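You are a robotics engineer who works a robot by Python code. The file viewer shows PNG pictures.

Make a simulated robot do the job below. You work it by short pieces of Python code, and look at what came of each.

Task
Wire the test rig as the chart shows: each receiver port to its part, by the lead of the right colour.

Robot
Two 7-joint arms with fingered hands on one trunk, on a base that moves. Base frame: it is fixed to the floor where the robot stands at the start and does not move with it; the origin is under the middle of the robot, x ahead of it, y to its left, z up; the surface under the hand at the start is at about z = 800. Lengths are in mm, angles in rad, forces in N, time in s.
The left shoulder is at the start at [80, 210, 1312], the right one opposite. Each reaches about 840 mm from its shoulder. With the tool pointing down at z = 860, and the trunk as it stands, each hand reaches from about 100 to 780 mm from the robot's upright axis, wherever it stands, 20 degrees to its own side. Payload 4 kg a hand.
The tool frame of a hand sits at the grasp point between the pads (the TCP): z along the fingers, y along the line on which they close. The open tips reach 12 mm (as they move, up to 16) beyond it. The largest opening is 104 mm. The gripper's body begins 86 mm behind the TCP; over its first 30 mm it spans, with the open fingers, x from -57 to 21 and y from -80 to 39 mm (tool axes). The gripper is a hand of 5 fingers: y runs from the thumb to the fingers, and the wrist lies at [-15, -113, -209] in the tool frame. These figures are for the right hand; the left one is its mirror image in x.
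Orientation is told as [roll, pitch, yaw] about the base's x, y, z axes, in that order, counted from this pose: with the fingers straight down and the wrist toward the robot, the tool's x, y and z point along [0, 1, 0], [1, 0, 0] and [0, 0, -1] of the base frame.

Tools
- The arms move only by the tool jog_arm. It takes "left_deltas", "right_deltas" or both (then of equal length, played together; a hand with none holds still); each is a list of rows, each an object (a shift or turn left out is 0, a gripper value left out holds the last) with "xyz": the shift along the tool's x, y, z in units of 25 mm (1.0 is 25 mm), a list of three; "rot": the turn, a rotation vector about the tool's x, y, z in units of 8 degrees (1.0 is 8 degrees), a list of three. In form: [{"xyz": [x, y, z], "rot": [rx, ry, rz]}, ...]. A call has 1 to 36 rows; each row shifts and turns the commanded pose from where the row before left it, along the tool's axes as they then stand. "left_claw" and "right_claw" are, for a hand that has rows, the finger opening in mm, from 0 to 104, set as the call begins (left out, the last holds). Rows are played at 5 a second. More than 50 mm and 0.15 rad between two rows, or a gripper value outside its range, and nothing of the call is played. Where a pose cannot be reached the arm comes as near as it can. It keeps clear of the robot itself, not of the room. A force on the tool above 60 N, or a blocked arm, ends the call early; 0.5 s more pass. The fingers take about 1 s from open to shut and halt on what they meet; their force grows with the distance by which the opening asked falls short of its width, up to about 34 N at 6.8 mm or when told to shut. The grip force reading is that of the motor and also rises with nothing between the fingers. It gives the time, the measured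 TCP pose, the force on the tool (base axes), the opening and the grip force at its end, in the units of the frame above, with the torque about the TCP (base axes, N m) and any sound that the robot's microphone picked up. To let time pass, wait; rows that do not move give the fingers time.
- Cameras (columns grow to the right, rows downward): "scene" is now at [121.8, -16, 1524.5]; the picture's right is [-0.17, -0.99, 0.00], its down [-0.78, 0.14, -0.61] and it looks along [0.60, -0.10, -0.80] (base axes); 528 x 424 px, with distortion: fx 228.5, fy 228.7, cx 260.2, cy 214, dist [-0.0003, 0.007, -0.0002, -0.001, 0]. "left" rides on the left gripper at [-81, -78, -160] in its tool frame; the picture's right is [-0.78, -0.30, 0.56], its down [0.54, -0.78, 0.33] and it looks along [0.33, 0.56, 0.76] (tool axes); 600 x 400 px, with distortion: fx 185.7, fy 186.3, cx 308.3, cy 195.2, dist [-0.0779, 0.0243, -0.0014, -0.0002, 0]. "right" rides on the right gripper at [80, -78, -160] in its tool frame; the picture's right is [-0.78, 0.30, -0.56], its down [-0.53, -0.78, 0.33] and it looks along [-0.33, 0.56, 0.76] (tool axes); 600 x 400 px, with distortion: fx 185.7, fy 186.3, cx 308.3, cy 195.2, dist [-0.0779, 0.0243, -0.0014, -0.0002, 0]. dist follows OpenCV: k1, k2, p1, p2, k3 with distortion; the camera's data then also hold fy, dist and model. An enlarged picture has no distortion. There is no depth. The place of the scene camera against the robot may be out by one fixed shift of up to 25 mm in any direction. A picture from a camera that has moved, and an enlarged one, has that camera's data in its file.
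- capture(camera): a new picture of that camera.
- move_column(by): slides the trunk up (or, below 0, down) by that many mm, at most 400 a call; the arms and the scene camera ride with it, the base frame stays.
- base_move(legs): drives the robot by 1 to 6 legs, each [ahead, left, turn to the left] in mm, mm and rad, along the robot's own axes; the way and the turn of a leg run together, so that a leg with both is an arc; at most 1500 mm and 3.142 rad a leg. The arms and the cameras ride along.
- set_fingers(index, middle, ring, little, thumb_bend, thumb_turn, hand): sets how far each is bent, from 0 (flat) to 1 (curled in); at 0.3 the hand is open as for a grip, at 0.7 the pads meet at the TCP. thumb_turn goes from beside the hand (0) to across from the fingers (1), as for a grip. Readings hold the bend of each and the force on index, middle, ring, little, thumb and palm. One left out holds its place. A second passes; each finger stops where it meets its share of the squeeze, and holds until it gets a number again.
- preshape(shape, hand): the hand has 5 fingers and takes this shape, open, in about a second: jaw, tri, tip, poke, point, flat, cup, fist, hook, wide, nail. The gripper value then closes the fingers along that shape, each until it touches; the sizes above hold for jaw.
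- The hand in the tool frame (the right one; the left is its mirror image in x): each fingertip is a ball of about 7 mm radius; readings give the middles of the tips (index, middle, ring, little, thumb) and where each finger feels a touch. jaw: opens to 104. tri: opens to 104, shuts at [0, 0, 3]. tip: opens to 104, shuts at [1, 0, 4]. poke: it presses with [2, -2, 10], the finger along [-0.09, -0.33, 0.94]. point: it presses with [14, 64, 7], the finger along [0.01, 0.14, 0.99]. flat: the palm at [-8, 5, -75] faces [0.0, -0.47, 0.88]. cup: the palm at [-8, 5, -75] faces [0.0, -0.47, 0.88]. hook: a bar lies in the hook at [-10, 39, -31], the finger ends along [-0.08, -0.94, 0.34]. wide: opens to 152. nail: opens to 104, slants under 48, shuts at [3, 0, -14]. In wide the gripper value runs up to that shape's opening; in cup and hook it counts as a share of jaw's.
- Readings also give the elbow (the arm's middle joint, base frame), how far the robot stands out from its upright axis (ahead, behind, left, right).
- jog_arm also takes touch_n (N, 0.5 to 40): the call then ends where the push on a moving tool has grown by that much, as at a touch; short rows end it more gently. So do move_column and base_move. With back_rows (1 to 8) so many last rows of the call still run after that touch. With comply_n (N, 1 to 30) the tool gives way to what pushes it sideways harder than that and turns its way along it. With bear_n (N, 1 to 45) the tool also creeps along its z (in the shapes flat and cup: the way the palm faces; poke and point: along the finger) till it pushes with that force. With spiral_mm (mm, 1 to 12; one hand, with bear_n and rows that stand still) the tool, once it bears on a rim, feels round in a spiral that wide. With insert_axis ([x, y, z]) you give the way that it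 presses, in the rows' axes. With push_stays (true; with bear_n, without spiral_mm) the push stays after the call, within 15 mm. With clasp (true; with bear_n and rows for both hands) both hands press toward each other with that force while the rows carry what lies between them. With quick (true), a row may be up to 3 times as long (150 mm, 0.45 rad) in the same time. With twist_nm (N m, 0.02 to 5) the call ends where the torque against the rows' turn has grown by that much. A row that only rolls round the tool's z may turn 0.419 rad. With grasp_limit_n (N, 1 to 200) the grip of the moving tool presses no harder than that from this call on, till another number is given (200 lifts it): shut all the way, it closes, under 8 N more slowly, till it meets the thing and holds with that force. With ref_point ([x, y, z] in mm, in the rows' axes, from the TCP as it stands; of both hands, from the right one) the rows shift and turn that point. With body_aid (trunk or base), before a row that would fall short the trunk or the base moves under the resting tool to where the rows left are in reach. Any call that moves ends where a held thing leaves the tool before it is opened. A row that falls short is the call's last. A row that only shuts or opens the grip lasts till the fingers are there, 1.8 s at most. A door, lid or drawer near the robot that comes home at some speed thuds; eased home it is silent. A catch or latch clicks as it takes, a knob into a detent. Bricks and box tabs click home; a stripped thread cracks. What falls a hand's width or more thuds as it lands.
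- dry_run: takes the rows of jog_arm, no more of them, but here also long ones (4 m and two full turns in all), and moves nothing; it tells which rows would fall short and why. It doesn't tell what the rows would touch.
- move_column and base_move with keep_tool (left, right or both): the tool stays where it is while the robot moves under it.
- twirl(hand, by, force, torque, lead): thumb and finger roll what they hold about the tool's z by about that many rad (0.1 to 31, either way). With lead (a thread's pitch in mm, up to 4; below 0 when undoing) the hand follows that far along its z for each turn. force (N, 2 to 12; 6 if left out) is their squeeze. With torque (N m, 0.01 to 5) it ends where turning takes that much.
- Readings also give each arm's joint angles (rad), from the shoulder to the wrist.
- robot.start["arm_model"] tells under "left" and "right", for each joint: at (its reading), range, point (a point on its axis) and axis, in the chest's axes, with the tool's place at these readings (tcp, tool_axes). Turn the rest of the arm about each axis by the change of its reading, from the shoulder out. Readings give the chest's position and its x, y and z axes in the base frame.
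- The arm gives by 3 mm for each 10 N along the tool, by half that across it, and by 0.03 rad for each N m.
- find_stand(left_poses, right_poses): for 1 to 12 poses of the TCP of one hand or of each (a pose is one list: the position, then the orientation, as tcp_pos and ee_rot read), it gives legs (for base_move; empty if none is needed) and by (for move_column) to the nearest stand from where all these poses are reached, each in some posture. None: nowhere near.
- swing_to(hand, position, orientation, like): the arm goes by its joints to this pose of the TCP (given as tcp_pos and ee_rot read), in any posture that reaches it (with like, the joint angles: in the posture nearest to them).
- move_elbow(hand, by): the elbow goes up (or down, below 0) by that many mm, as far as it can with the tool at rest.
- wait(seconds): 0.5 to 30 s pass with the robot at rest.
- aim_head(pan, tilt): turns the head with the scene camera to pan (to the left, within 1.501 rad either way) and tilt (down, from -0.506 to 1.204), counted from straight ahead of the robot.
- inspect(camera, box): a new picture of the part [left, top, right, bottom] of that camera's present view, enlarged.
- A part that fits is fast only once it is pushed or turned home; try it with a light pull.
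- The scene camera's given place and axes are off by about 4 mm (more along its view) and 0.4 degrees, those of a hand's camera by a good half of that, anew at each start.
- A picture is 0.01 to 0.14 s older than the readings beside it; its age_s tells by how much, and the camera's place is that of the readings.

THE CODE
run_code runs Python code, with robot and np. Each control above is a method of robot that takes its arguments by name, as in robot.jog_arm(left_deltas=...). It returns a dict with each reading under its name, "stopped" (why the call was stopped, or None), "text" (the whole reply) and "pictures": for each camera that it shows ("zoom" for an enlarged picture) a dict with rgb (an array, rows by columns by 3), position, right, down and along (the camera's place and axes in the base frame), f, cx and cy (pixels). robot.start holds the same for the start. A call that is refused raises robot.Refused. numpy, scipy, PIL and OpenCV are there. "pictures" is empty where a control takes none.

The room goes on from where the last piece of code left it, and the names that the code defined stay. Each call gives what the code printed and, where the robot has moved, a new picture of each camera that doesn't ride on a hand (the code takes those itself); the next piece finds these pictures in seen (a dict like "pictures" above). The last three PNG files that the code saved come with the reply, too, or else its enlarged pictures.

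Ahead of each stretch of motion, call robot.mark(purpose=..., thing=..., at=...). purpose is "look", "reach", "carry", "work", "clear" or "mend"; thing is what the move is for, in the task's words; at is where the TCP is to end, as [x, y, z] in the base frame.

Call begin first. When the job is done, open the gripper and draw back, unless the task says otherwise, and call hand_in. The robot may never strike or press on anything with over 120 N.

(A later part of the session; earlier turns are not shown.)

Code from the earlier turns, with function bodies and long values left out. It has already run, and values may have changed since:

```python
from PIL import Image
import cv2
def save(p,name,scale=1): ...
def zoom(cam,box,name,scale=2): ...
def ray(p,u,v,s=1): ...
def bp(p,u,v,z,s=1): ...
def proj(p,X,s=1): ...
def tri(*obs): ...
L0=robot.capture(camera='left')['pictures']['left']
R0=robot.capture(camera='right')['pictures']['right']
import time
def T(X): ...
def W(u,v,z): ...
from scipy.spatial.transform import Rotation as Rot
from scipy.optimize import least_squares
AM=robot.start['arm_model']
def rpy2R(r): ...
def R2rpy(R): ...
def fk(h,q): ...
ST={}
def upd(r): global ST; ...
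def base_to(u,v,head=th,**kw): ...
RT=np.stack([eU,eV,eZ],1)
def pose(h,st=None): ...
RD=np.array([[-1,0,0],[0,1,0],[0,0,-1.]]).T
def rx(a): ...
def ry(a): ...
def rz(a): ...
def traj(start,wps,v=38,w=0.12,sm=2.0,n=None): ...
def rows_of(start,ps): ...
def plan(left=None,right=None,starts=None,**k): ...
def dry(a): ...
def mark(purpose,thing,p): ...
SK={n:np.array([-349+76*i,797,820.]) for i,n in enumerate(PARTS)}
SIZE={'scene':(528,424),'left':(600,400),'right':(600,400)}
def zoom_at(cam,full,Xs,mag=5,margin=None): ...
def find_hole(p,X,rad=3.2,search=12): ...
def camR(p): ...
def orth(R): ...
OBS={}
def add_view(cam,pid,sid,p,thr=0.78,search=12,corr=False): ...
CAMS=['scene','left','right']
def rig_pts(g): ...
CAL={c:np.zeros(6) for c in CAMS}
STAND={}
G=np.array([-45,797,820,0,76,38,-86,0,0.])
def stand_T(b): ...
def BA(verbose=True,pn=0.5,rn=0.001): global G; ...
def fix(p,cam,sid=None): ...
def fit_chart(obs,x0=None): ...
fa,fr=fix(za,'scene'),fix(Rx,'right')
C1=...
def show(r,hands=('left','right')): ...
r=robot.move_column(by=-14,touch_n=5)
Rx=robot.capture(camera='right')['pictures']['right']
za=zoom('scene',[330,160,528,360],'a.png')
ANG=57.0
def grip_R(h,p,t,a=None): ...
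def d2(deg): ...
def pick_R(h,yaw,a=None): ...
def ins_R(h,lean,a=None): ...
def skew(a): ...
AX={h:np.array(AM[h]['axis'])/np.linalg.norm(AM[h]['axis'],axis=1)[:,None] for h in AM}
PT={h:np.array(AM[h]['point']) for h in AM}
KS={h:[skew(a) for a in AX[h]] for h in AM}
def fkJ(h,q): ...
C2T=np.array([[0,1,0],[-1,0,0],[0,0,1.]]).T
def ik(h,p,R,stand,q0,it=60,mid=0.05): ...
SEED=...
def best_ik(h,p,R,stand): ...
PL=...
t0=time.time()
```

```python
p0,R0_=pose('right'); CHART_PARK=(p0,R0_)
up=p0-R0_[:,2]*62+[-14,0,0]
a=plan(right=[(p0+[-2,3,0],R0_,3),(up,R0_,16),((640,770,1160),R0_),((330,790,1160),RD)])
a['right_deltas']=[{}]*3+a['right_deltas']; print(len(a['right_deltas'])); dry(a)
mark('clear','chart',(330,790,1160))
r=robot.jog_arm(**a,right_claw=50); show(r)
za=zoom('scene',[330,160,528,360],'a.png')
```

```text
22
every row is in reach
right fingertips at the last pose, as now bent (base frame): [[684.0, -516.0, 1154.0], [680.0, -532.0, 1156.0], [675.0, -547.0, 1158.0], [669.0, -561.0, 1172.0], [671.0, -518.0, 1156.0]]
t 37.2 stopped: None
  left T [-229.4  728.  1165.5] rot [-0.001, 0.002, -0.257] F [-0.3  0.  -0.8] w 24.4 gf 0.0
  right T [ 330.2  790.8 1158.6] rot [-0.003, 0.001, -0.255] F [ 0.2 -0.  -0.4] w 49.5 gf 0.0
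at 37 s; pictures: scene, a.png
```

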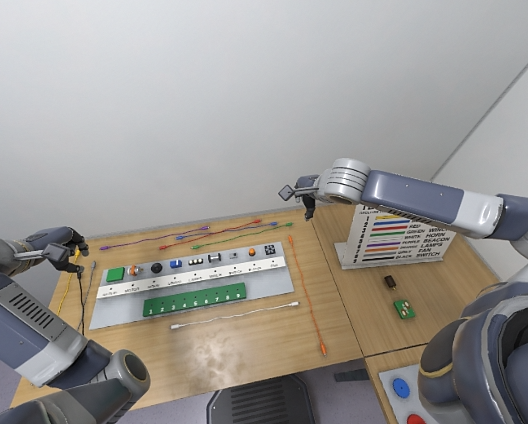

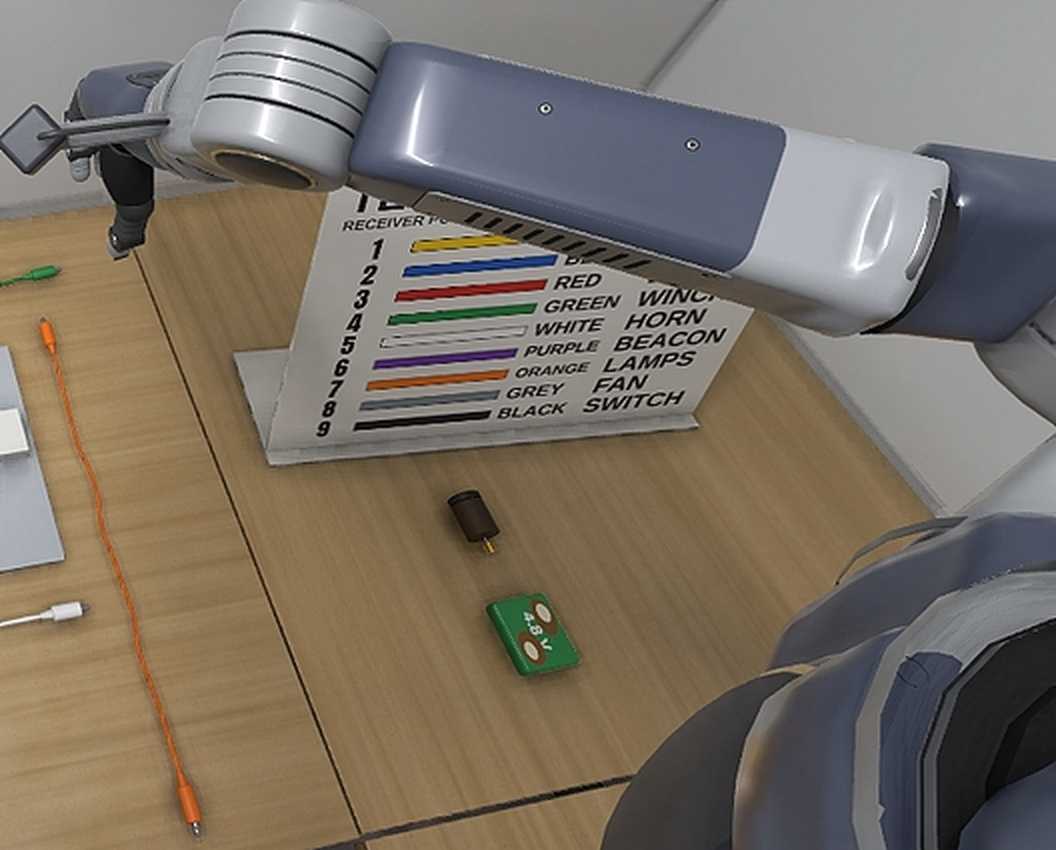

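```python
NV=[10]
def calib(cams,sid,groups=(['BATTERY','MOTOR'],['HORN','SERVO','P1','P2','P3'],['LAMPS','WINCH','P5','P6','P7'],['SWITCH','BEACON','P9'],['FAN']),mag=5,search=7):
    out={}
    for cam in cams:
        full=robot.capture(camera=cam)['pictures'][cam]; NV[0]+=1; pid=cam[0]+str(NV[0])
        for grp in groups:
            Xs=[SK[n] for n in grp]; Xw=np.array([W(*x) for x in Xs])
            if ((Xw-full['position'])@full['along']).min()<40: continue
            uv=proj(full,Xw).mean(0); w,h=SIZE[cam]
            if not(0<uv[0]<w and 0<uv[1]<h): continue
            add_view(cam,pid,sid,zoom_at(cam,fix(full,cam,sid),Xs,mag),search=search,corr=True)
        out[pid]=len(OBS[pid]['pts']) if pid in OBS else 0
    print('calib',out)
calib(CAMS,1)
mark('reach','red lead',(170,900,1020))
r=robot.preshape(shape='tip',hand='right'); upd(r)
r=base_to(-40,400)
calib(CAMS,2)
r=robot.move_column(by=-140); show(r)
r=robot.aim_head(pan=0.0,tilt=1.12); show(r); print(r['chest position'],r['stands out'])
calib(CAMS,2)
BA(2)
```

```text
calib {'s11': 16, 'l12': 16, 'r13': 7}
leg [108.1 159. ] 0.0016912707048392095
t 40.4 stopped: None
  left T [-388.6  837.  1164.3] rot [-0.001, 0.004, -0.255] F [-0.4 -0.8  0.1] w 24.4 gf 0.1
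  right T [ 171.   901.2 1158.6] rot [-0.003, 0.003, -0.254] F [-0.2  0.5  0.1] w 98.6 gf 0.0
base [-36.4 399.9   0. ] -14.954198452914486
calib {'s14': 18, 'l15': 7, 'r16': 5}
t 42.6 stopped: None
  left T [-386.7  835.2 1026.2] rot [-0.001, 0.002, -0.255] F [0.  0.6 0.4] w 24.4 gf 0.0
  right T [ 171.8  899.4 1020.1] rot [-0.003, 0.001, -0.255] F [ 0.8 -0.1 -0.7] w 98.6 gf 0.0
t 43.8 stopped: None
  left T [-386.   836.6 1025.2] rot [-0.001, 0.002, -0.255] F [-0.4  0.2  0. ] w 24.4 gf 0.0
  right T [ 171.7  901.4 1019.3] rot [-0.003, 0.001, -0.255] F [ 0.2 -0.4 -0.2] w 98.6 gf 0.0
[399.6, -69.3, 1295.3] [567.0, 270.0, 415.0, 539.0]
calib {'s17': 18, 'l18': 3, 'r19': 4}
rms 0.36689737252171783 rig [-45.442, 798.704, 822.173, 0.002, 76.067, 38.042, -86.104, 0.019, -0.138] +- [1.85, 1.86, 1.85]
scene [ 0.1 -1.4  1.2] [ 2.5 -6.7 -8.1] +- [1.6 1.1 1.3] [1.9 1.8 1.6]
left [2.8 0.3 2.3] [-0.2  5.1  1.9] +- [1.7 1.3 1.5] [1.7 1.9 1.6]
right [ 3.2 -1.5  1.4] [-0.5  1.3 -0.9] +- [1.7 1.2 1.4] [1.7 1.5 1.6]
stand 0 [-0.9  0.3  0.5]
stand 1 [ 0.  0. -0.]
stand 2 [-0.  -0.4  0.6]
s0 [-0.2  0.8 -0. ] [0.2 0.  0.1]
s1 [-0.4  0.6  0. ] [0.2 0.1 0.2]
l0 [-0.5 -0.6 -0. ] [-0.2  0.2  0.1]
s2 [ 0.4  0.  -0.1] [ 0.  -0.1  0.2]
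l2 [ 0.  -0.2  0.8] [-0.1  0.3  0.4]
r2 [-0.4  2.2  0.1] [1.5 0.3 0.3]
s3 [ 0.2 -0.3 -0. ] [-0.1 -0.  -0. ]
l3 [ 0.1  0.  -0.3] [-0.2  0.2 -0.1]
r3 [ 1.  -0.9 -0.1] [-0.3 -0.3 -0.2]
s11 [ 0.2 -0.4 -0.3] [-0.1 -0.   0.2]
l12 [ 0.  -0.1  1. ] [ 0.1 -0.  -0.3]
r13 [-0.4 -0.5 -0.4] [-0.   0.2 -0.2]
s14 [ 0.4 -0.6  0.3] [-0.3 -0.1  0.1]
l15 [ 0.9  1.8 -0.6] [ 0.2 -0.6 -0.8]
r16 [ 0.4 -0.1  0. ] [-0.2 -0.2  0.1]
s17 [-0.6 -0.1  0.1] [ 0.1  0.2 -0.9]
l18 [-0.3 -0.5 -0.7] [0.2 0.  0.7]
r19 [-0.3 -0.1  0.5] [-0.2  0.  -0.1]
at 44 s; pictures: scene, 128_zoom.png, 129_zoom.png, 130_zoom.png
```

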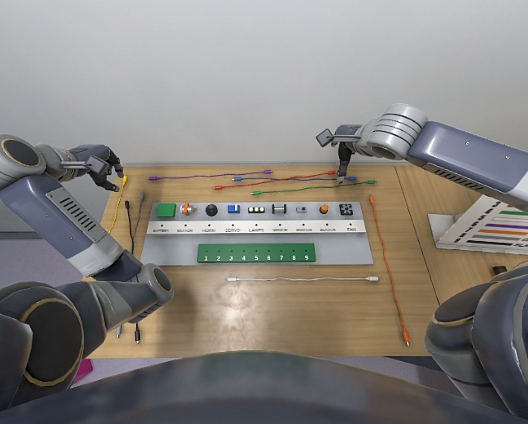

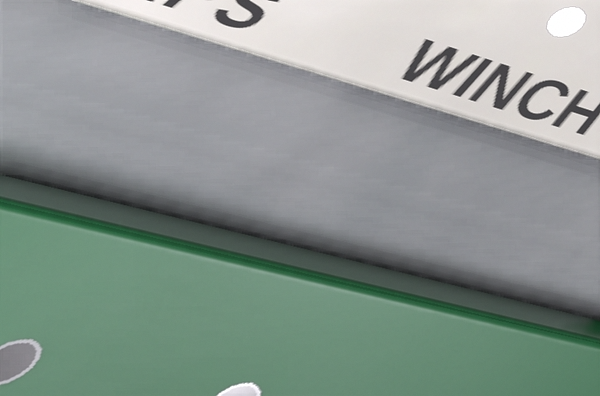

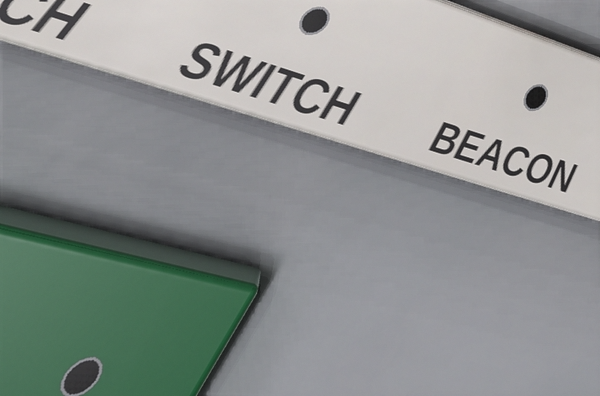

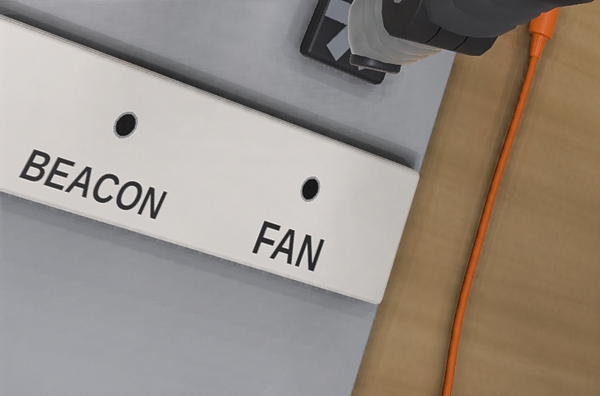

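```python
def BA(verbose=True,pn=0.7,rn=0.0012,extra=None):
    global G
    pids=[k for k in OBS if OBS[k]['pts']]
    def unpack(x):
        return np.r_[x[:4],76,38,-86,0,0],{c:x[4+6*i:10+6*i] for i,c in enumerate(CAMS)},{k:x[22+6*i:28+6*i] for i,k in enumerate(pids)}
    M={k:np.array([np.mean(v,0) for v in OBS[k]['pts'].values()]) for k in pids}
    def res(x):
        g,cal,pe=unpack(x); D=rig_pts(g); out=[]
        for k in pids:
            e=OBS[k]; c=cal[e['cam']]+pe[k]
            R=e['R']@cv2.Rodrigues(c[:3])[0]; o=e['o']+e['R']@c[3:]
            X=np.array([D[n] for n in e['pts']])@RT.T; m=M[k]
            q=np.linalg.solve(R,(X-o).T).T; out.append(((q[:,:2]/q[:,2:]-m[:,:2])/m[:,2:]).ravel())
            out.append(pe[k]/np.array([rn]*3+[pn]*3))
        for c in CAMS: out.append(cal[c]/(np.array([.007]*3+[12]*3) if c=='scene' else np.array([.004]*3+[2.5]*3)))
        if extra: out.append(np.atleast_1d(extra(g,cal)))
        return np.concatenate(out)
    x0=np.concatenate([G[:4]]+[CAL[c] for c in CAMS]+[np.zeros(6*len(pids))])
    s=least_squares(res,x0,x_scale='jac',loss='soft_l1',f_scale=2)
    g,cal,pe=unpack(s.x); G=g; CAL.update(cal); STAND.clear(); SK.update(rig_pts(g))
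    if verbose:
        sg=np.sqrt(np.diag(np.linalg.inv(s.jac.T@s.jac)))
        print('rms %.2f'%np.sqrt(np.mean(s.fun**2)),'rig',np.round(g[:4],3).tolist(),'+-',np.round(sg[:3],2).tolist())
        for i,c in enumerate(CAMS): print(c,cal[c][:3]*1000,cal[c][3:],'+-',sg[4+6*i:7+6*i]*1000,sg[7+6*i:10+6*i])
BA()
def shot(cam):
    p=robot.capture(camera=cam)['pictures'][cam]; p['cam']=cam; return p
def zat(cam,Xs,mag=6,full=None):
    full=full or shot(cam); return fix(zoom_at(cam,fix(full,cam),Xs,mag),cam)
def topview(u0=-580,u1=480,v0=430,v1=1045,res=0.8,z=806,name='top.png',mag=3,grid=True):
    full=shot('scene'); ff=fix(full,'scene')
    us=np.arange(u0,u1,res); vs=np.arange(v1,v0,-res); U,V=np.meshgrid(us,vs); P=np.stack([U,V,np.full_like(U,z)],-1).reshape(-1,3)@RT.T
    out=np.zeros(U.shape+(3,),np.float32); best=np.full(U.shape,-1e9)
    nu=max(1,int(np.ceil((u1-u0)/(1300/mag)))); nv=max(1,int(np.ceil((v1-v0)/(1050/mag))))
    for i in range(nu):
        for j in range(nv):
            c=np.array([u0+(i+.5)*(u1-u0)/nu,v0+(j+.5)*(v1-v0)/nv,z]); p=fix(zoom_at('scene',ff,[c],mag),'scene')
            q=proj(p,P).reshape(U.shape+(2,)).astype(np.float32); H,Wd=p['rgb'].shape[:2]
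            m=np.minimum(np.minimum(q[...,0],Wd-1-q[...,0]),np.minimum(q[...,1],H-1-q[...,1])); im=cv2.remap(p['rgb'],q[...,0],q[...,1],cv2.INTER_CUBIC)
            k=m>best; out[k]=im[k]; best[k]=m[k]
    out=out.astype(np.uint8).copy()
    if grid:
        for u in range(int(np.ceil(u0/100))*100,int(u1),100):
            x=int((u-u0)/res); cv2.line(out,(x,0),(x,8),(0,0,0),1); cv2.putText(out,str(u),(x-14,20),0,0.4,(0,0,0),1)
            for v in range(int(np.ceil(v0/100))*100,int(v1),100): cv2.drawMarker(out,(x,int((v1-v)/res)),(0,255,255),0,5,1)
        for v in range(int(np.ceil(v0/100))*100,int(v1),100): cv2.putText(out,str(v),(0,int((v1-v)/res)+4),0,0.4,(0,0,0),1)
    Image.fromarray(out).save(name); return out
tv=topview()
```

```text
rms 0.33 rig [-45.786, 798.282, 822.806, 0.002] +- [1.7, 1.55, 1.61]
scene [-1.3 -1.4  0.9] [ 2.1 -7.7 -7.9] +- [1.4 1.  1.2] [1.7 1.9 1.6]
left [2.3 0.6 2.3] [-0.4  5.2  1.7] +- [1.3 1.1 1.2] [1.6 1.8 1.6]
right [ 2.2 -2.3  0.9] [-0.5  0.7 -1.1] +- [1.3 1.1 1.2] [1.7 1.5 1.6]
at 44 s; pictures: top.png
```

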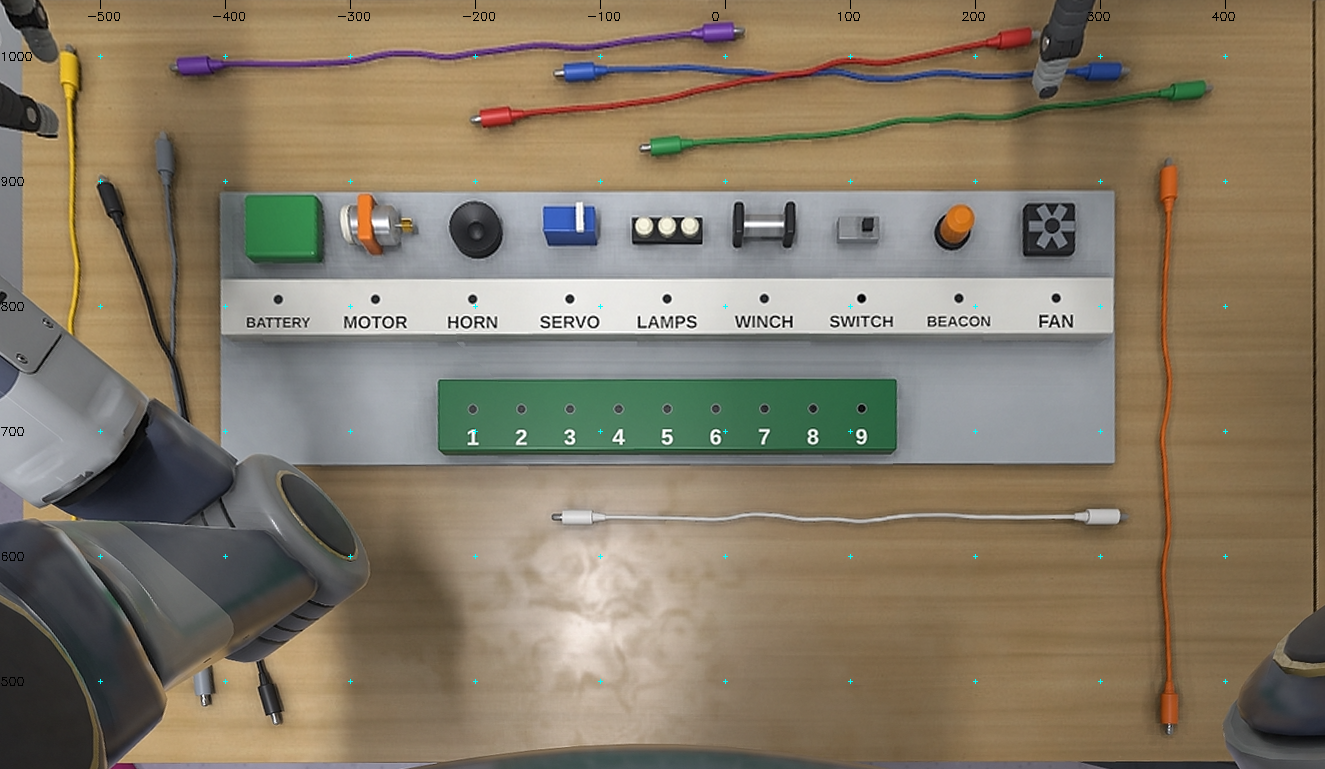

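```python
PINCH={'right':np.array([0.3,-1.3,3.6]),'left':np.array([-0.3,-1.3,3.6])}
ZP=807.0
def tcp_for(h,c,R): return np.array(c,float)-R@PINCH[h]
def pinch(h,st=None):
    p,R=pose(h,st); return p+R@PINCH[h]
def jog(a,**k):
    r=robot.jog_arm(**a,**k); show(r,[h for h in('left','right') if h+'_deltas' in a]); return r
def arm(h): print(' ',h,'q',np.round(ST[h+'_joint angles'],2).tolist(),'elbow',T(ST[h+'_elbow']))
c=np.array([-48,929,ZP]); R=pick_R('right',186)
tg=tcp_for('right',c+[0,0,32],R)
a=plan(right=[(tg+[15,0,50],R),(tg,R,20)]); dry(a)
mark('reach','green lead',tg)
r=jog(a,right_claw=26); arm('right'); print(r['right_fingertips'])
Rx=shot('right'); save(Rx,'r.png',2)
zr=zat('right',[c],4,Rx); save(zr,'a.png',2)
zs=zat('scene',[c+[20,0,20]],6); save(zs,'b.png',2)
```

```text
every row is in reach
right fingertips at the last pose, as now bent (base frame): [[968.0, -201.0, 840.0], [902.0, -225.0, 876.0], [896.0, -242.0, 874.0], [893.0, -254.0, 873.0], [853.0, -183.0, 839.0]]
t 46.2 stopped: None
  right T [-46.4 929.7 841.2] rot [0.576, -0.003, -0.149] F [ 0.1 -0.3 -0.2] w 23.6 gf 0.0
  right q [0.62, 0.82, -1.75, 1.28, 0.64, -0.42, 1.1] elbow [ 319.2  652.1 1094.4]
[[-0.1, 20.3, 3.5], [-9.2, -4.4, -46.4], [-24.9, -7.6, -55.1], [-35.7, -7.7, -61.8], [-0.1, -21.3, 2.8]]
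at 46 s; pictures: scene, r.png, a.png, b.png
```

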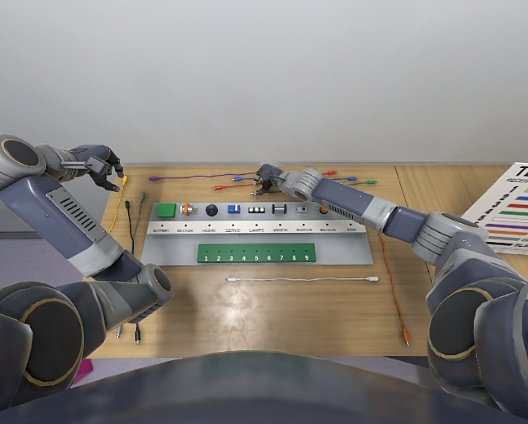

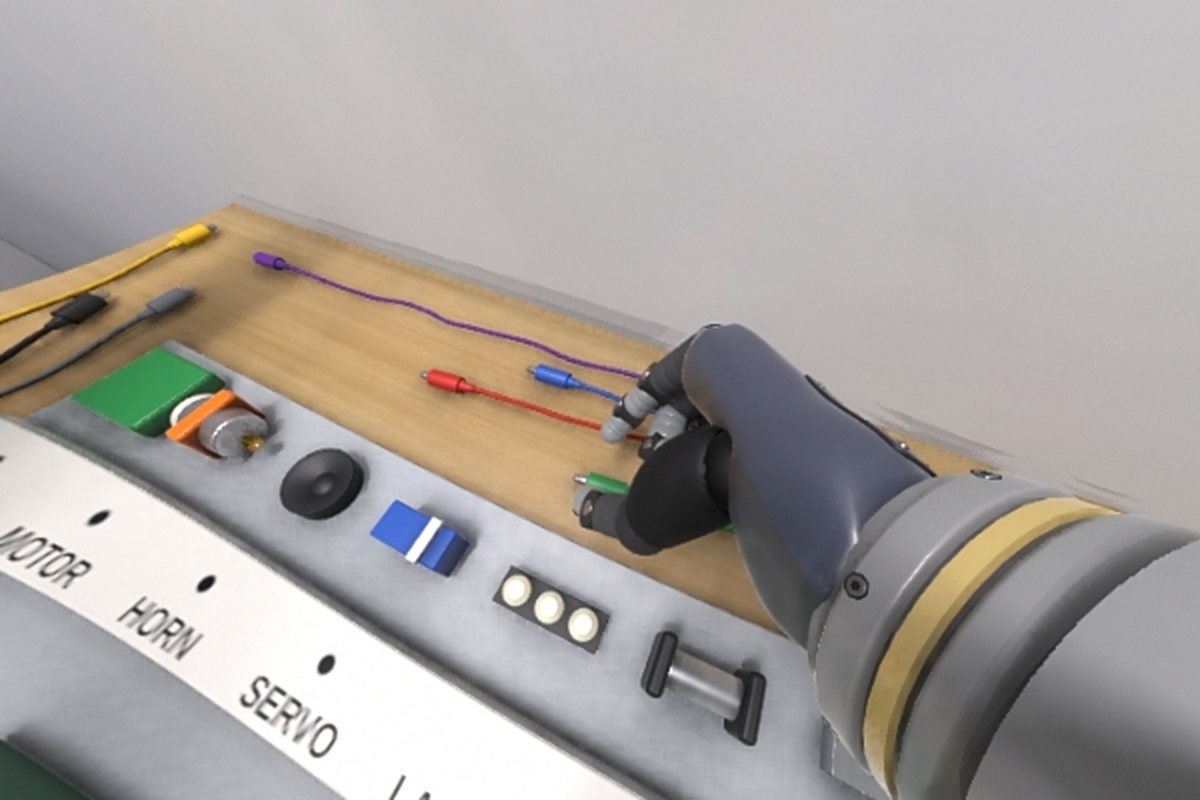

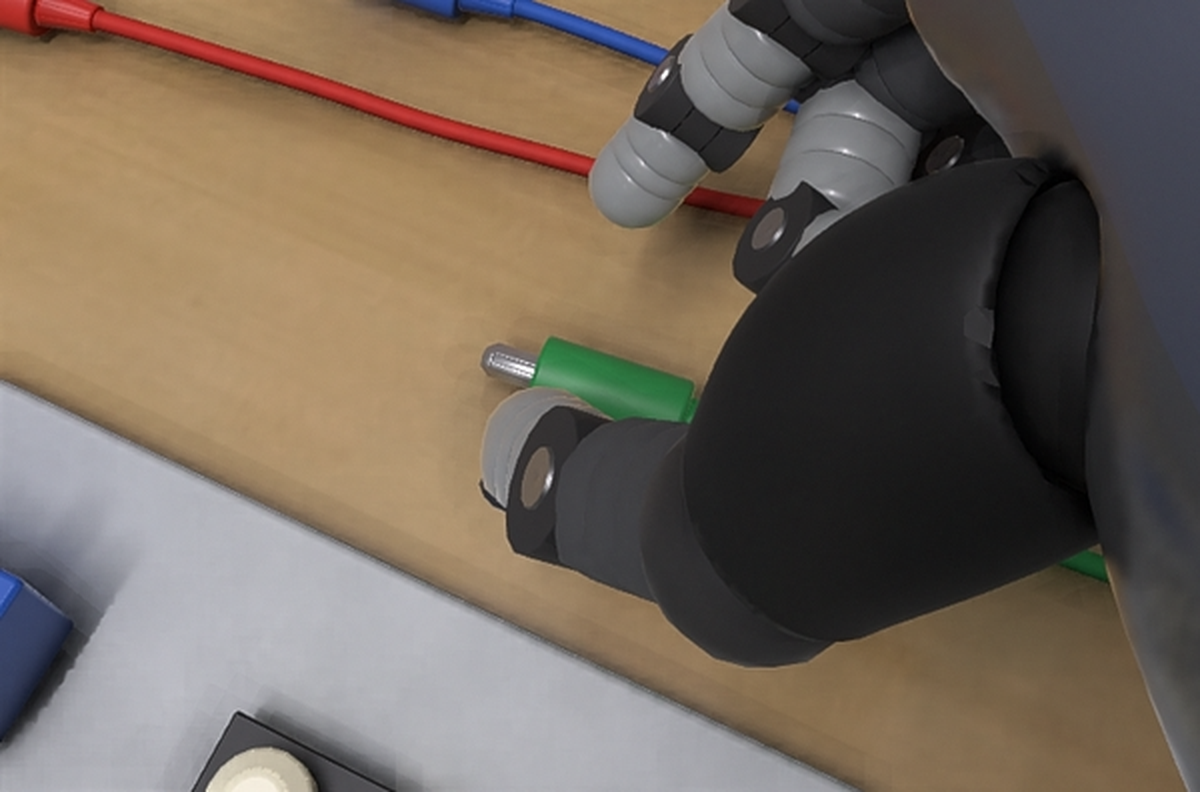

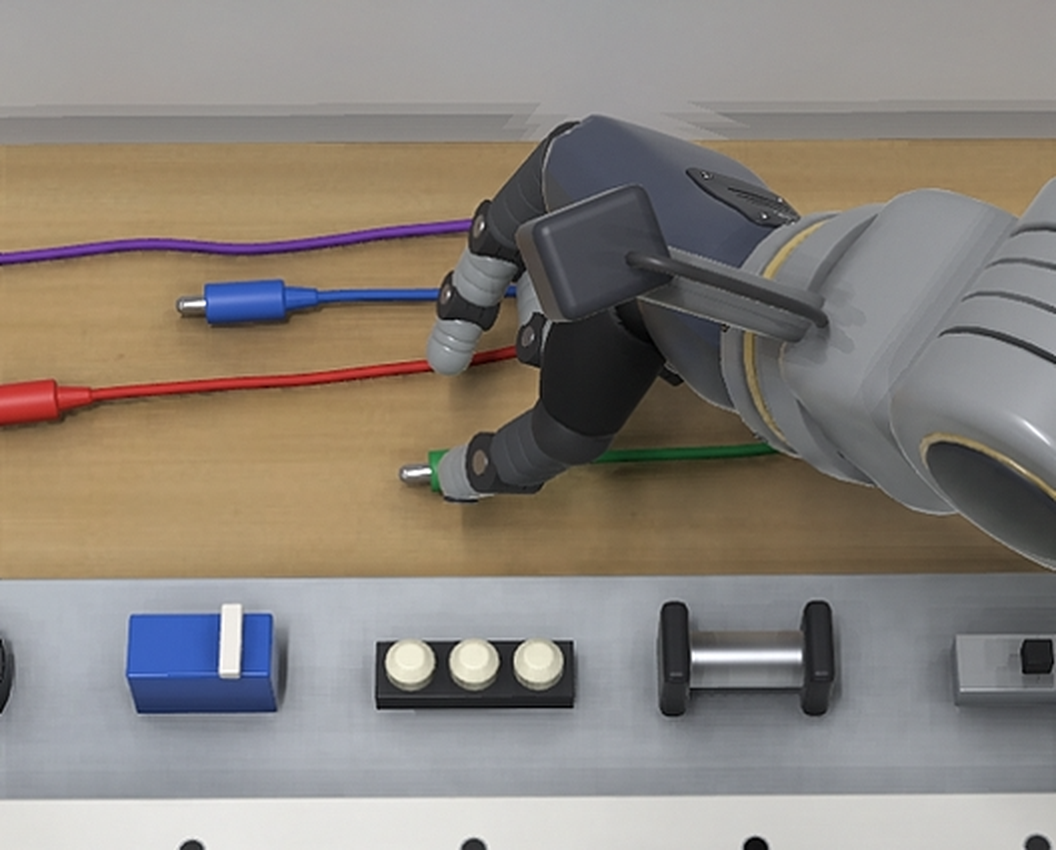

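```python
def rect(p,c,half=(30,14),res=0.1,yaw=0):
    a=d2(yaw);b=d2(yaw+90); us=np.arange(-half[0],half[0],res); vs=np.arange(half[1],-half[1],-res); U,V=np.meshgrid(us,vs)
    P=(np.array(c)+U.reshape(-1,1)*a+V.reshape(-1,1)*b)@RT.T; q=proj(p,P).reshape(U.shape+(2,)).astype(np.float32)
    im=cv2.remap(p['rgb'],q[...,0],q[...,1],cv2.INTER_CUBIC).copy()
    for k in range(-int(half[0])//5*5+5,int(half[0]),5): x=int((k+half[0])/res); cv2.line(im,(x,0),(x,10 if k else 25),(0,0,0),1)
    for k in range(-int(half[1])//5*5+5,int(half[1]),5): y=int((half[1]-k)/res); cv2.line(im,(0,y),(10 if k else 25,y),(0,0,0),1)
    return im
ims=[]
for cc in ([-48,929,ZP],[-118,988,ZP],[-184,951,ZP]):
    ims.append(np.hstack([rect(zat('right',[cc],6),cc),rect(zat('scene',[cc],6),cc)]))
Image.fromarray(np.vstack(ims)).save('a.png')
```

```text
at 46 s; pictures: a.png
```

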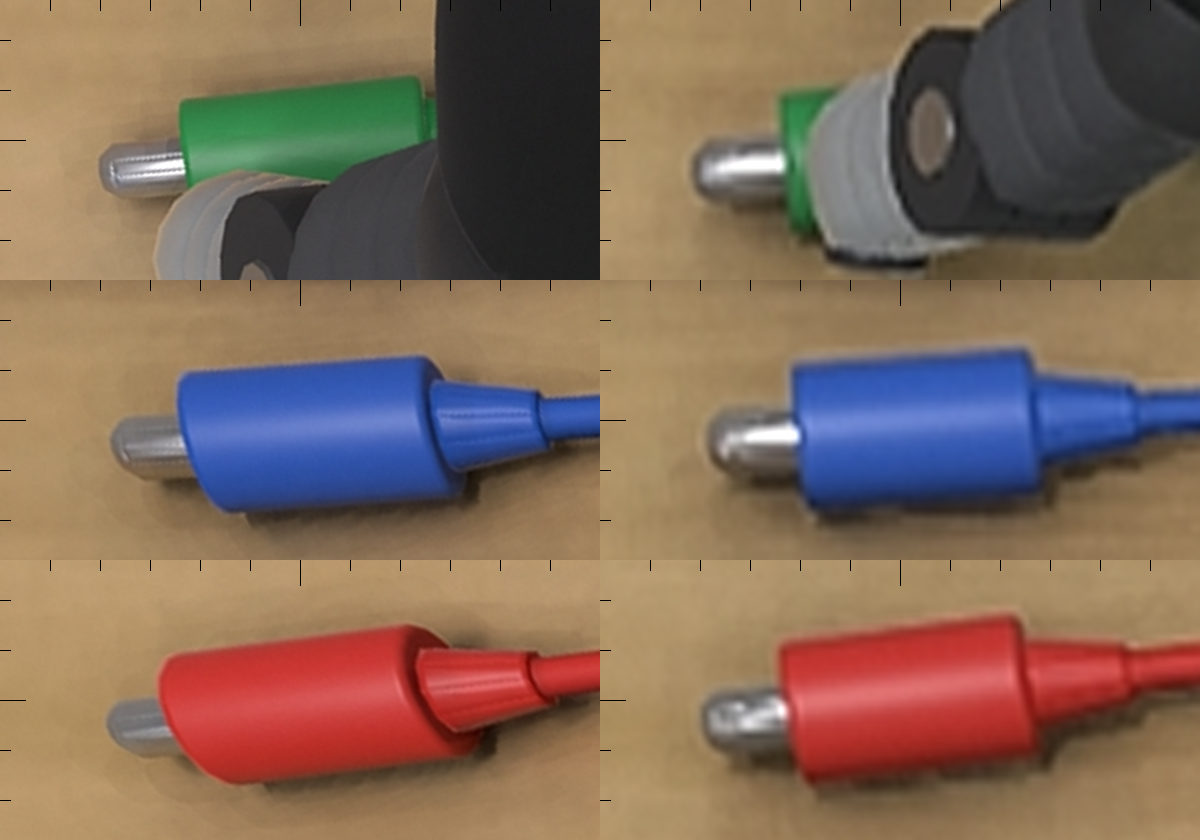

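```python
from scipy.ndimage import map_coordinates, gaussian_filter
from scipy.optimize import minimize
ZP=806.0; TIP=21.0
HUE=dict(red=0,orange=22,yellow=47,green=135,blue=222,purple=272)
def inside_map(rgb,col):
    hsv=cv2.cvtColor(rgb.astype(np.float32)/255,cv2.COLOR_RGB2HSV); H,S,V=hsv[...,0],hsv[...,1],hsv[...,2]
    sg=lambda x:1/(1+np.exp(-np.clip(x,-30,30)))
    if col in HUE:
        dh=np.abs((H-HUE[col]+180)%360-180); lim={'red':14,'orange':11,'yellow':9}.get(col,24); smin=0.62 if col in('orange','yellow') else 0.38
        return sg((lim-dh)/2)*sg((S-smin)/0.04)*sg((V-0.12)/0.03)
    if col=='white': return sg((0.2-S)/0.03)*sg((V-0.5)/0.05)
    if col=='grey': return sg((0.24-S)/0.03)*sg((V-0.2)/0.04)*sg((0.72-V)/0.05)
    if col=='black': return sg((0.25-V)/0.04)
def basis(a):
    a=a/np.linalg.norm(a); b=np.cross(a,[0.3,0.5,0.81]); b/=np.linalg.norm(b); return a,b,np.cross(a,b)
def plug_contour(c,a,o):
    """3D contour points, outward directions and kind (0 coloured, 1 pin), table frame; o = camera place"""
    a=a/np.linalg.norm(a); d=c-o; d/=np.linalg.norm(d); n=np.cross(a,d); n/=np.linalg.norm(n); m=np.cross(n,a)   # m: away from camera
    P=[];N=[];K=[]; da=d@a; tn=abs(da)/np.sqrt(1-da*da)
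    def side(ss,rr,k):
        for sg in(1,-1):
            P.append(c+np.outer(ss,a)+sg*np.outer(rr,n)); N.append(np.tile(sg*n,(len(ss),1))); K.append(np.full(len(ss),k))
    s=np.linspace(-11,11,16); side(s,np.full(16,6.),0)
    s=np.linspace(-21,-13-(5*tn if da<0 else 0),5); side(s,np.interp(s,[-22,-12],[2.5,3.7]),0)
    s=np.linspace(min(17,13+(5.5*tn if da>0 else 0)),18.5,6); side(s,np.full(6,2.5),1)
    for e in(1,-1):
        far=(da*e>0); ph=np.radians(np.r_[np.linspace(10,50,4),np.linspace(130,170,4)]) if not(far and e==1) else np.radians(np.linspace(10,170,13))
        rad=np.outer(np.cos(ph),n)+np.outer(np.sin(ph),-m if far else m)
        P.append(c+e*11.9*a+5.8*rad); N.append(e*a*np.sin(ph)[:,None]**2+np.outer(np.cos(ph),n)*abs(da)); K.append(np.zeros(len(ph)))
    ap=a-d*da; ap/=np.linalg.norm(ap); ph=np.radians(np.linspace(15,165,8)); rad=np.outer(np.cos(ph),n)+np.outer(np.sin(ph),ap)
    P.append(c+18.5*a+2.5*rad);N.append(rad);K.append(np.ones(8))
    return np.vstack(P),np.vstack(N),np.concatenate(K)
class View:
    def __init__(s,p,col):
        s.p=p; s.o=T(p['position']); s.Ri=np.linalg.inv(RT.T@camR(p)); s.rgb=p['rgb']; s.F=inside_map(p['rgb'],col).astype(np.float32); s.c={}; s.col=col
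    def pr(s,X):
        q=(X-s.o)@s.Ri.T; return q[:,:2]/q[:,2:]*s.p['f']+[s.p['cx'],s.p['cy']]
    def maps(s,sig):
        k=round(sig,1)
        if k not in s.c: s.c[k]=np.dstack([cv2.GaussianBlur(s.rgb.astype(np.float32),(0,0),k),cv2.GaussianBlur(s.F,(0,0),k)])
        return s.c[k]
    def samp(s,M,uv):
        x=np.clip(uv[:,0],0,M.shape[1]-1.001);y=np.clip(uv[:,1],0,M.shape[0]-1.001); i=x.astype(int);j=y.astype(int);fx=(x-i)[:,None];fy=(y-j)[:,None]
        return (M[j,i]*(1-fx)+M[j,i+1]*fx)*(1-fy)+(M[j+1,i]*(1-fx)+M[j+1,i+1]*fx)*fy
    def score(s,c,a,mm,per=False):
        if 'ppm' not in s.c: s.c['ppm']=s.p['f']/np.linalg.norm(c-s.o)
        sig=max(0.8,mm*s.c['ppm']); M=s.maps(sig)
        P,N,K=plug_contour(c,a,s.o); uv=s.pr(P); nn=s.pr(P+0.1*N)-uv; nn/=np.linalg.norm(nn,axis=1)[:,None]+1e-9
        A=s.samp(M,uv-nn*sig);B=s.samp(M,uv+nn*sig);C=s.samp(M,uv-nn*sig*2.2)
        e=np.linalg.norm(A[:,:3]-B[:,:3],axis=1); e=e/(e+35)
        v=np.where(K==0,0.6*e*C[:,3]+0.6*np.clip(A[:,3]-B[:,3],0,1),0.7*e)
        return v if per else v.mean()
    def overlay(s,c,a,size=330,half=34,extra=()):
        uv0=s.pr(c[None])[0]; k=size/(2*half*s.p['f']/np.linalg.norm(c-s.o)); M=np.array([[k,0,size/2-k*uv0[0]],[0,k,size/2-k*uv0[1]]])
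        im=cv2.warpAffine(s.rgb,M,(size,size),flags=cv2.INTER_CUBIC); P,N,K=plug_contour(c,a,s.o)
        for q in s.pr(P): cv2.circle(im,tuple(int(round(x*16)) for x in M@np.r_[q,1]),14,(0,255,255),-1,cv2.LINE_AA,4)
        for X in extra: cv2.drawMarker(im,tuple(int(round(x)) for x in M@np.r_[s.pr(np.array(X,float)[None])[0],1]),(255,0,255),0,9,1)
        return im
def opt(f,x0,steps,grid=None):
    x=np.array(x0,float)
    if grid is not None:
        import itertools
        cand=sorted(((f(x+np.array(g),0.9),g) for g in itertools.product(*grid)),key=lambda t:-t[0])[:4]; starts=[x+np.array(g) for _,g in cand]
    else: starts=[x]
    best=None
    for x in starts:
        for mm,k in((0.7,1.0),(0.25,0.35)):
            s=minimize(lambda y:-f(y,mm),x,method='Nelder-Mead',options=dict(initial_simplex=np.vstack([x,x+np.diag(steps)*k]),xatol=0.02,fatol=1e-4,maxfev=300)); x=s.x
        if best is None or s.fun<best[0]: best=(s.fun,x)
    return best[1],-best[0]
def fit_lying(V,c0,yaw0,rng=5,z=None,yr=12):
    z=ZP if z is None else z; g=np.arange(-rng,rng+.1,1.67)
    x,sc=opt(lambda x,mm:V.score(np.array([x[0],x[1],z]),d2(x[2]),mm),[c0[0],c0[1],yaw0],[1,1,4],[g,g,np.arange(-yr,yr+1,6)])
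    return np.array([x[0],x[1],z]),x[2],sc
t0=time.time(); ims=[]
for col,cc,y in (('green',[-48,929,ZP],186),('blue',[-118,988,ZP],183),('red',[-184,951,ZP],186)):
    for cam in('right','scene'):
        V=View(zat(cam,[cc],5),col); c,yaw,sc=fit_lying(V,cc,y); print(col,cam,c,round(yaw,1),round(sc,2)); ims.append(V.overlay(c,d2(yaw)))
Image.fromarray(np.vstack([np.hstack(ims[0::2]),np.hstack(ims[1::2])])).save('a.png'); print(time.time()-t0)
```

```text
green right [-47.2 928.  806. ] 186.3 0.25
green scene [-47.6 927.3 806. ] 179.8 0.18
blue right [-116.   987.2  806. ] 184.2 0.51
blue scene [-116.6  987.7  806. ] 183.9 0.58
red right [-182.5  951.   806. ] 187.3 0.53
red scene [-183.4  951.7  806. ] 186.9 0.56
16.92039680480957
at 46 s; pictures: a.png
```

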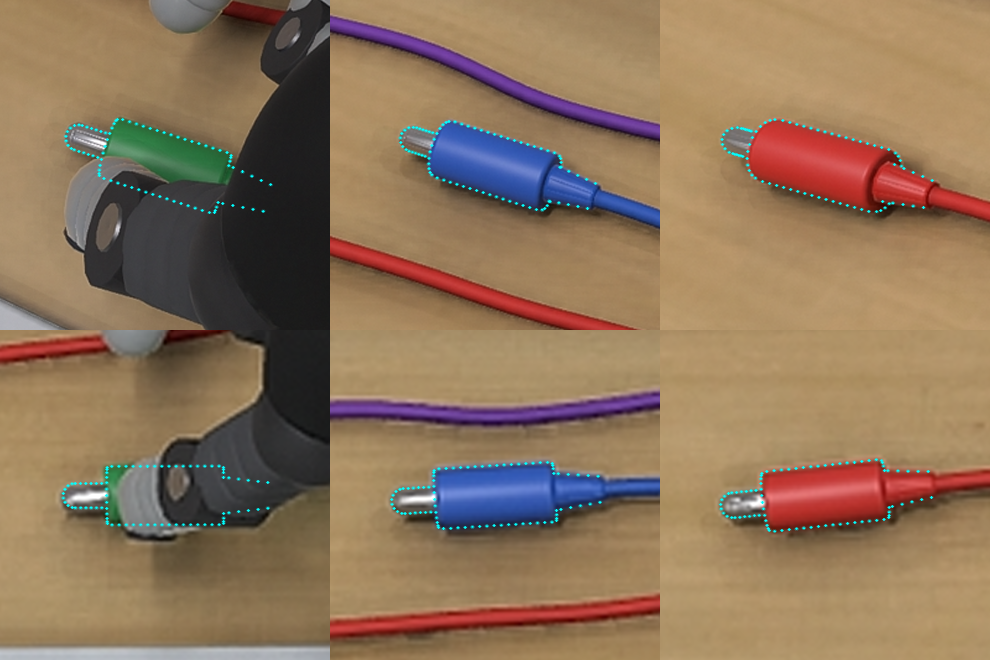

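```python
PINCH={'right':np.array([0.1,-0.6,3.4]),'left':np.array([-0.3,-1.3,3.6])}
c=np.array([-47.2,928.0,806]); yaw=186.3; R=pick_R('right',yaw); g=c-1.0*d2(yaw)
mark('reach','green lead',tcp_for('right',g,R))
a=plan(right=[(tcp_for('right',g+[0,0,9],R),R,6),(tcp_for('right',g+[0,0,-2],R),R,1.3)],sm=1)
r=jog(a,touch_n=2.5); print(pinch('right'),r['right_finger forces'],r.get('right_touch'),r['right_fingertips'])
zr=zat('right',[c],5); V=View(zr,'green'); cc,yy,sc=fit_lying(V,c,yaw,2); print(cc,yy,sc)
p,Rm=pose('right'); tips=[p+Rm@np.array(ST['right_fingertips'][i]) for i in(0,4)]; print(tips)
Vs=View(zat('scene',[c],6),'green')
Image.fromarray(np.hstack([V.overlay(cc,d2(yy),500,45,tips),Vs.overlay(cc,d2(yy),500,45,tips)])).save('a.png')
```

```text
t 49.0 stopped: stopped in row 11 (right hand): the force on the tool changed by as much as was asked; the commanded pose now lies on the row's line, as far along as the tool got
  right T [-43.4 928.4 813.1] rot [0.577, 0.008, -0.149] F [ 0.5 -0.8 -0.4] w 23.4 gf 0.1
[-45.3 927.6 810.3] [0.0, 0.1, 0.0, 0.0, 0.0, 0.0] None [[-0.1, 20.3, 3.5], [-9.2, -4.4, -46.4], [-24.9, -7.6, -55.1], [-35.7, -7.7, -61.8], [-0.2, -21.2, 3.4]]
[-48.4 928.  806. ] 186.15338512681615 0.41693785388011423
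[array([-47.4, 948.4, 809.9]), array([-42.8, 907.1, 810.3])]
at 49 s; pictures: scene, a.png
```

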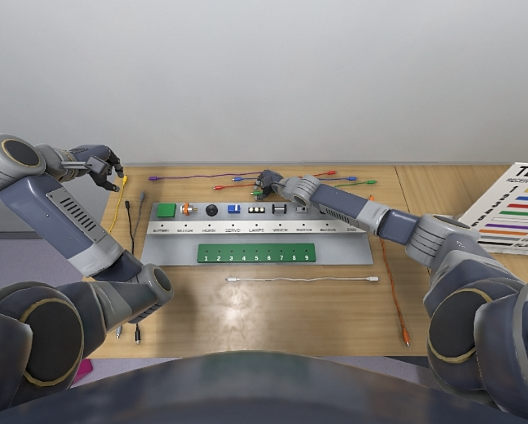

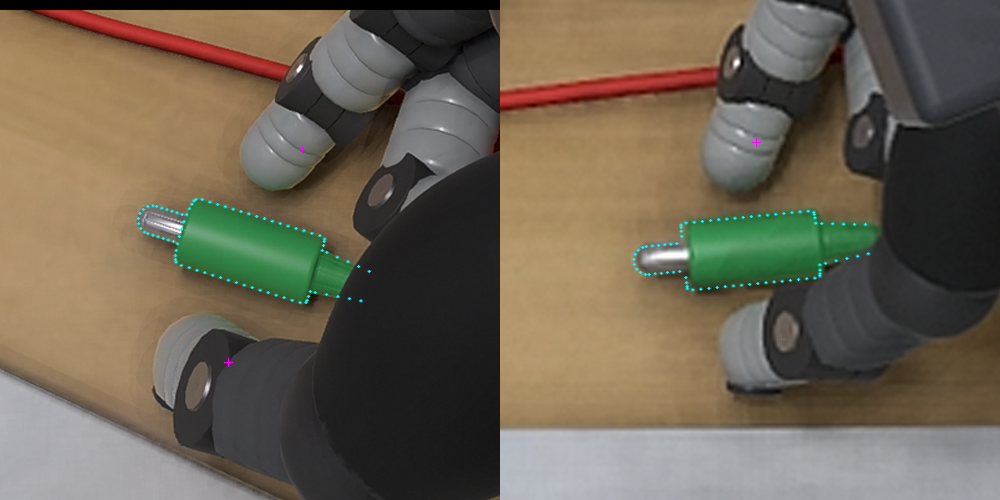

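```python
p,Rm=pose('right')
r=jog(plan(right=[(p+[-1.0,0,-1.3],Rm,1)],sm=1)); print(pinch('right'),r['right_finger forces'],r.get('right_touch'),r['right_fingertips'],r['right_torque'])
Image.new('RGB',(8,8)).save('n.png')
```

```text
t 49.7 stopped: None
  right T [-44.7 928.8 812.9] rot [0.579, 0.004, -0.15] F [0.7 0.6 1.1] w 23.4 gf 0.0
[-46.6 928.  810.1] [0.4, 0.0, 0.0, 0.1, 1.3, 0.0] [[-4.6, 20.9, 11.6], None, None, None, [-4.5, -22.9, 11.4]] [[-0.1, 20.3, 3.5], [-9.2, -4.4, -46.4], [-24.9, -7.6, -55.1], [-35.7, -7.7, -61.8], [-0.2, -21.2, 3.4]] [-0.03, 0.0, 0.02]
at 50 s; pictures: scene, n.png
```

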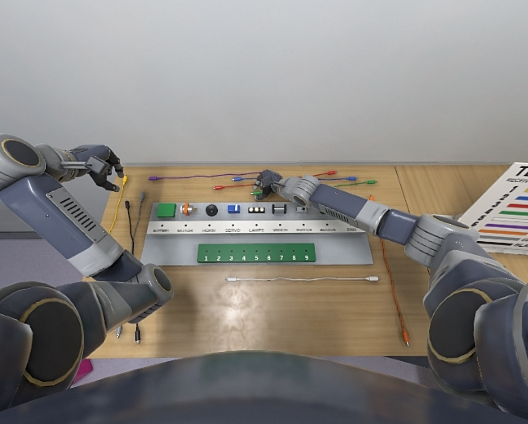

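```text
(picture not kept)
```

```python
def ptool(h,a=None):
    a=np.radians(ANG if a is None else a); return np.array([(1 if h=='right' else -1)*np.sin(a),0,np.cos(a)])
HELD={}
def cam_pose_tool(h,p):
    """tool pose (table frame) that goes with this corrected picture"""
    Rc=RT.T@camR(p); oc=T(p['position']); Rt=orth(Rc@np.linalg.inv(CT[h][0])); return oc-Rt@CT[h][1],Rt
CT={}
def set_CT():
    for h,s in(('right',1),('left',-1)):
        Rs=[];os=[]
        for p,st in CTS[h]:
            q=fix(p,h); pt,Rt=pose(h,st); Rs.append(Rt.T@RT.T@camR(q)); os.append(Rt.T@(T(q['position'])-pt))
        CT[h]=(orth(np.mean(Rs,0)),np.mean(os,0)); print(h,CT[h][1],np.std(os,0))
CTS={'right':[(R0,robot.start),(shot('right'),ST)],'left':[(L0,robot.start),(shot('left'),ST)]}
set_CT()
def fit_held(h,col,wide=True,cams=None,init=None,name='a.png',extra=()):
    p,Rm=pose(h); a0=ANG; c0=PINCH[h].copy()
    Vs=[View(zat(cm,[p+Rm@(c0+8*ptool(h))],5 if cm==h else 6),col) for cm in (cams or [h])]
    ph,Rh=cam_pose_tool(h,Vs[0].p)
    def pa(x):
        at=ptool(h,x[2]); at=at+np.array([0,np.radians(x[4]) if len(x)>4 else 0,0]); at/=np.linalg.norm(at); up=np.cross([0,1,0],ptool(h))*(1 if h=='right' else -1)
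        return c0+x[0]*ptool(h)+x[1]*up+np.array([0,x[3] if len(x)>3 else 0,0]),at
    def f(x,mm):
        c,at=pa(x); return Vs[0].score(ph+Rh@c,Rh@at,mm)
    x,sc=opt(f,init if init is not None else [1,-2,ANG],[1,1,4],[np.arange(-5,5.1,1.67),np.arange(-4,4.1,1.6),np.arange(-24,25,6)] if wide else None)
    c,at=pa(x); HELD[h]=dict(c=c,a=at,x=x,col=col)
    print(' held',h,'along,up,angle',x,'score %.2f'%sc,'tip',c+TIP*at)
    ims=[V.overlay(ph+Rh@c,Rh@at,400,38,extra) for V in Vs]; Image.fromarray(np.hstack(ims)).save(name); return Vs
r=robot.jog_arm(right_deltas=[{}],right_claw=0); show(r,['right']); print(r['right_finger forces'],r.get('right_touch'),r['right_fingertips'])
p,Rm=pose('right'); mark('carry','green lead',p+[0,0,30])
r=jog(plan(right=[(p+[-3,0,30],Rm,8)])); print(r['right_finger forces'],r.get('right_touch'),r['right_fingertips'])
Vs=fit_held('right','green',cams=['right','scene'])
```

```text
right [  81.4  -78.5 -159.6] [0.6 0.7 0.8]
left [ -76.2  -79.5 -157. ] [0.9 0.3 0.1]
t 50.4 stopped: None
  right T [-45.1 928.8 812.9] rot [0.579, 0.007, -0.15] F [ 0.6 -1.5  2.1] w 4.6 gf 0.5
[0.9, 0.0, 0.1, 0.0, 3.2, 0.0] [[-0.2, 5.0, 6.0], None, None, None, [-3.5, -12.9, 9.5]] [[0.1, 11.7, 4.3], [-9.2, -4.4, -46.4], [-24.9, -7.6, -55.1], [-35.7, -7.7, -61.8], [0.8, -13.8, 4.0]]
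t 52.1 stopped: None
  right T [-49.  928.6 843.4] rot [0.577, 0.004, -0.151] F [-0.6  0.2  0.2] w 3.6 gf 14.8
[12.6, 0.0, 0.0, 0.0, 12.9, 0.0] [[-0.1, 4.6, 5.3], None, None, None, [-1.1, -6.1, 5.2]] [[2.0, 7.7, 4.2], [-8.8, -2.3, -58.1], [-25.5, -5.6, -65.7], [-37.9, -6.5, -69.7], [0.6, -11.3, 2.5]]
 held right along,up,angle [  1.4 -10.   43.5] score 0.24 tip [10.3 -0.6 27.8]
at 52 s; pictures: scene, a.png
```

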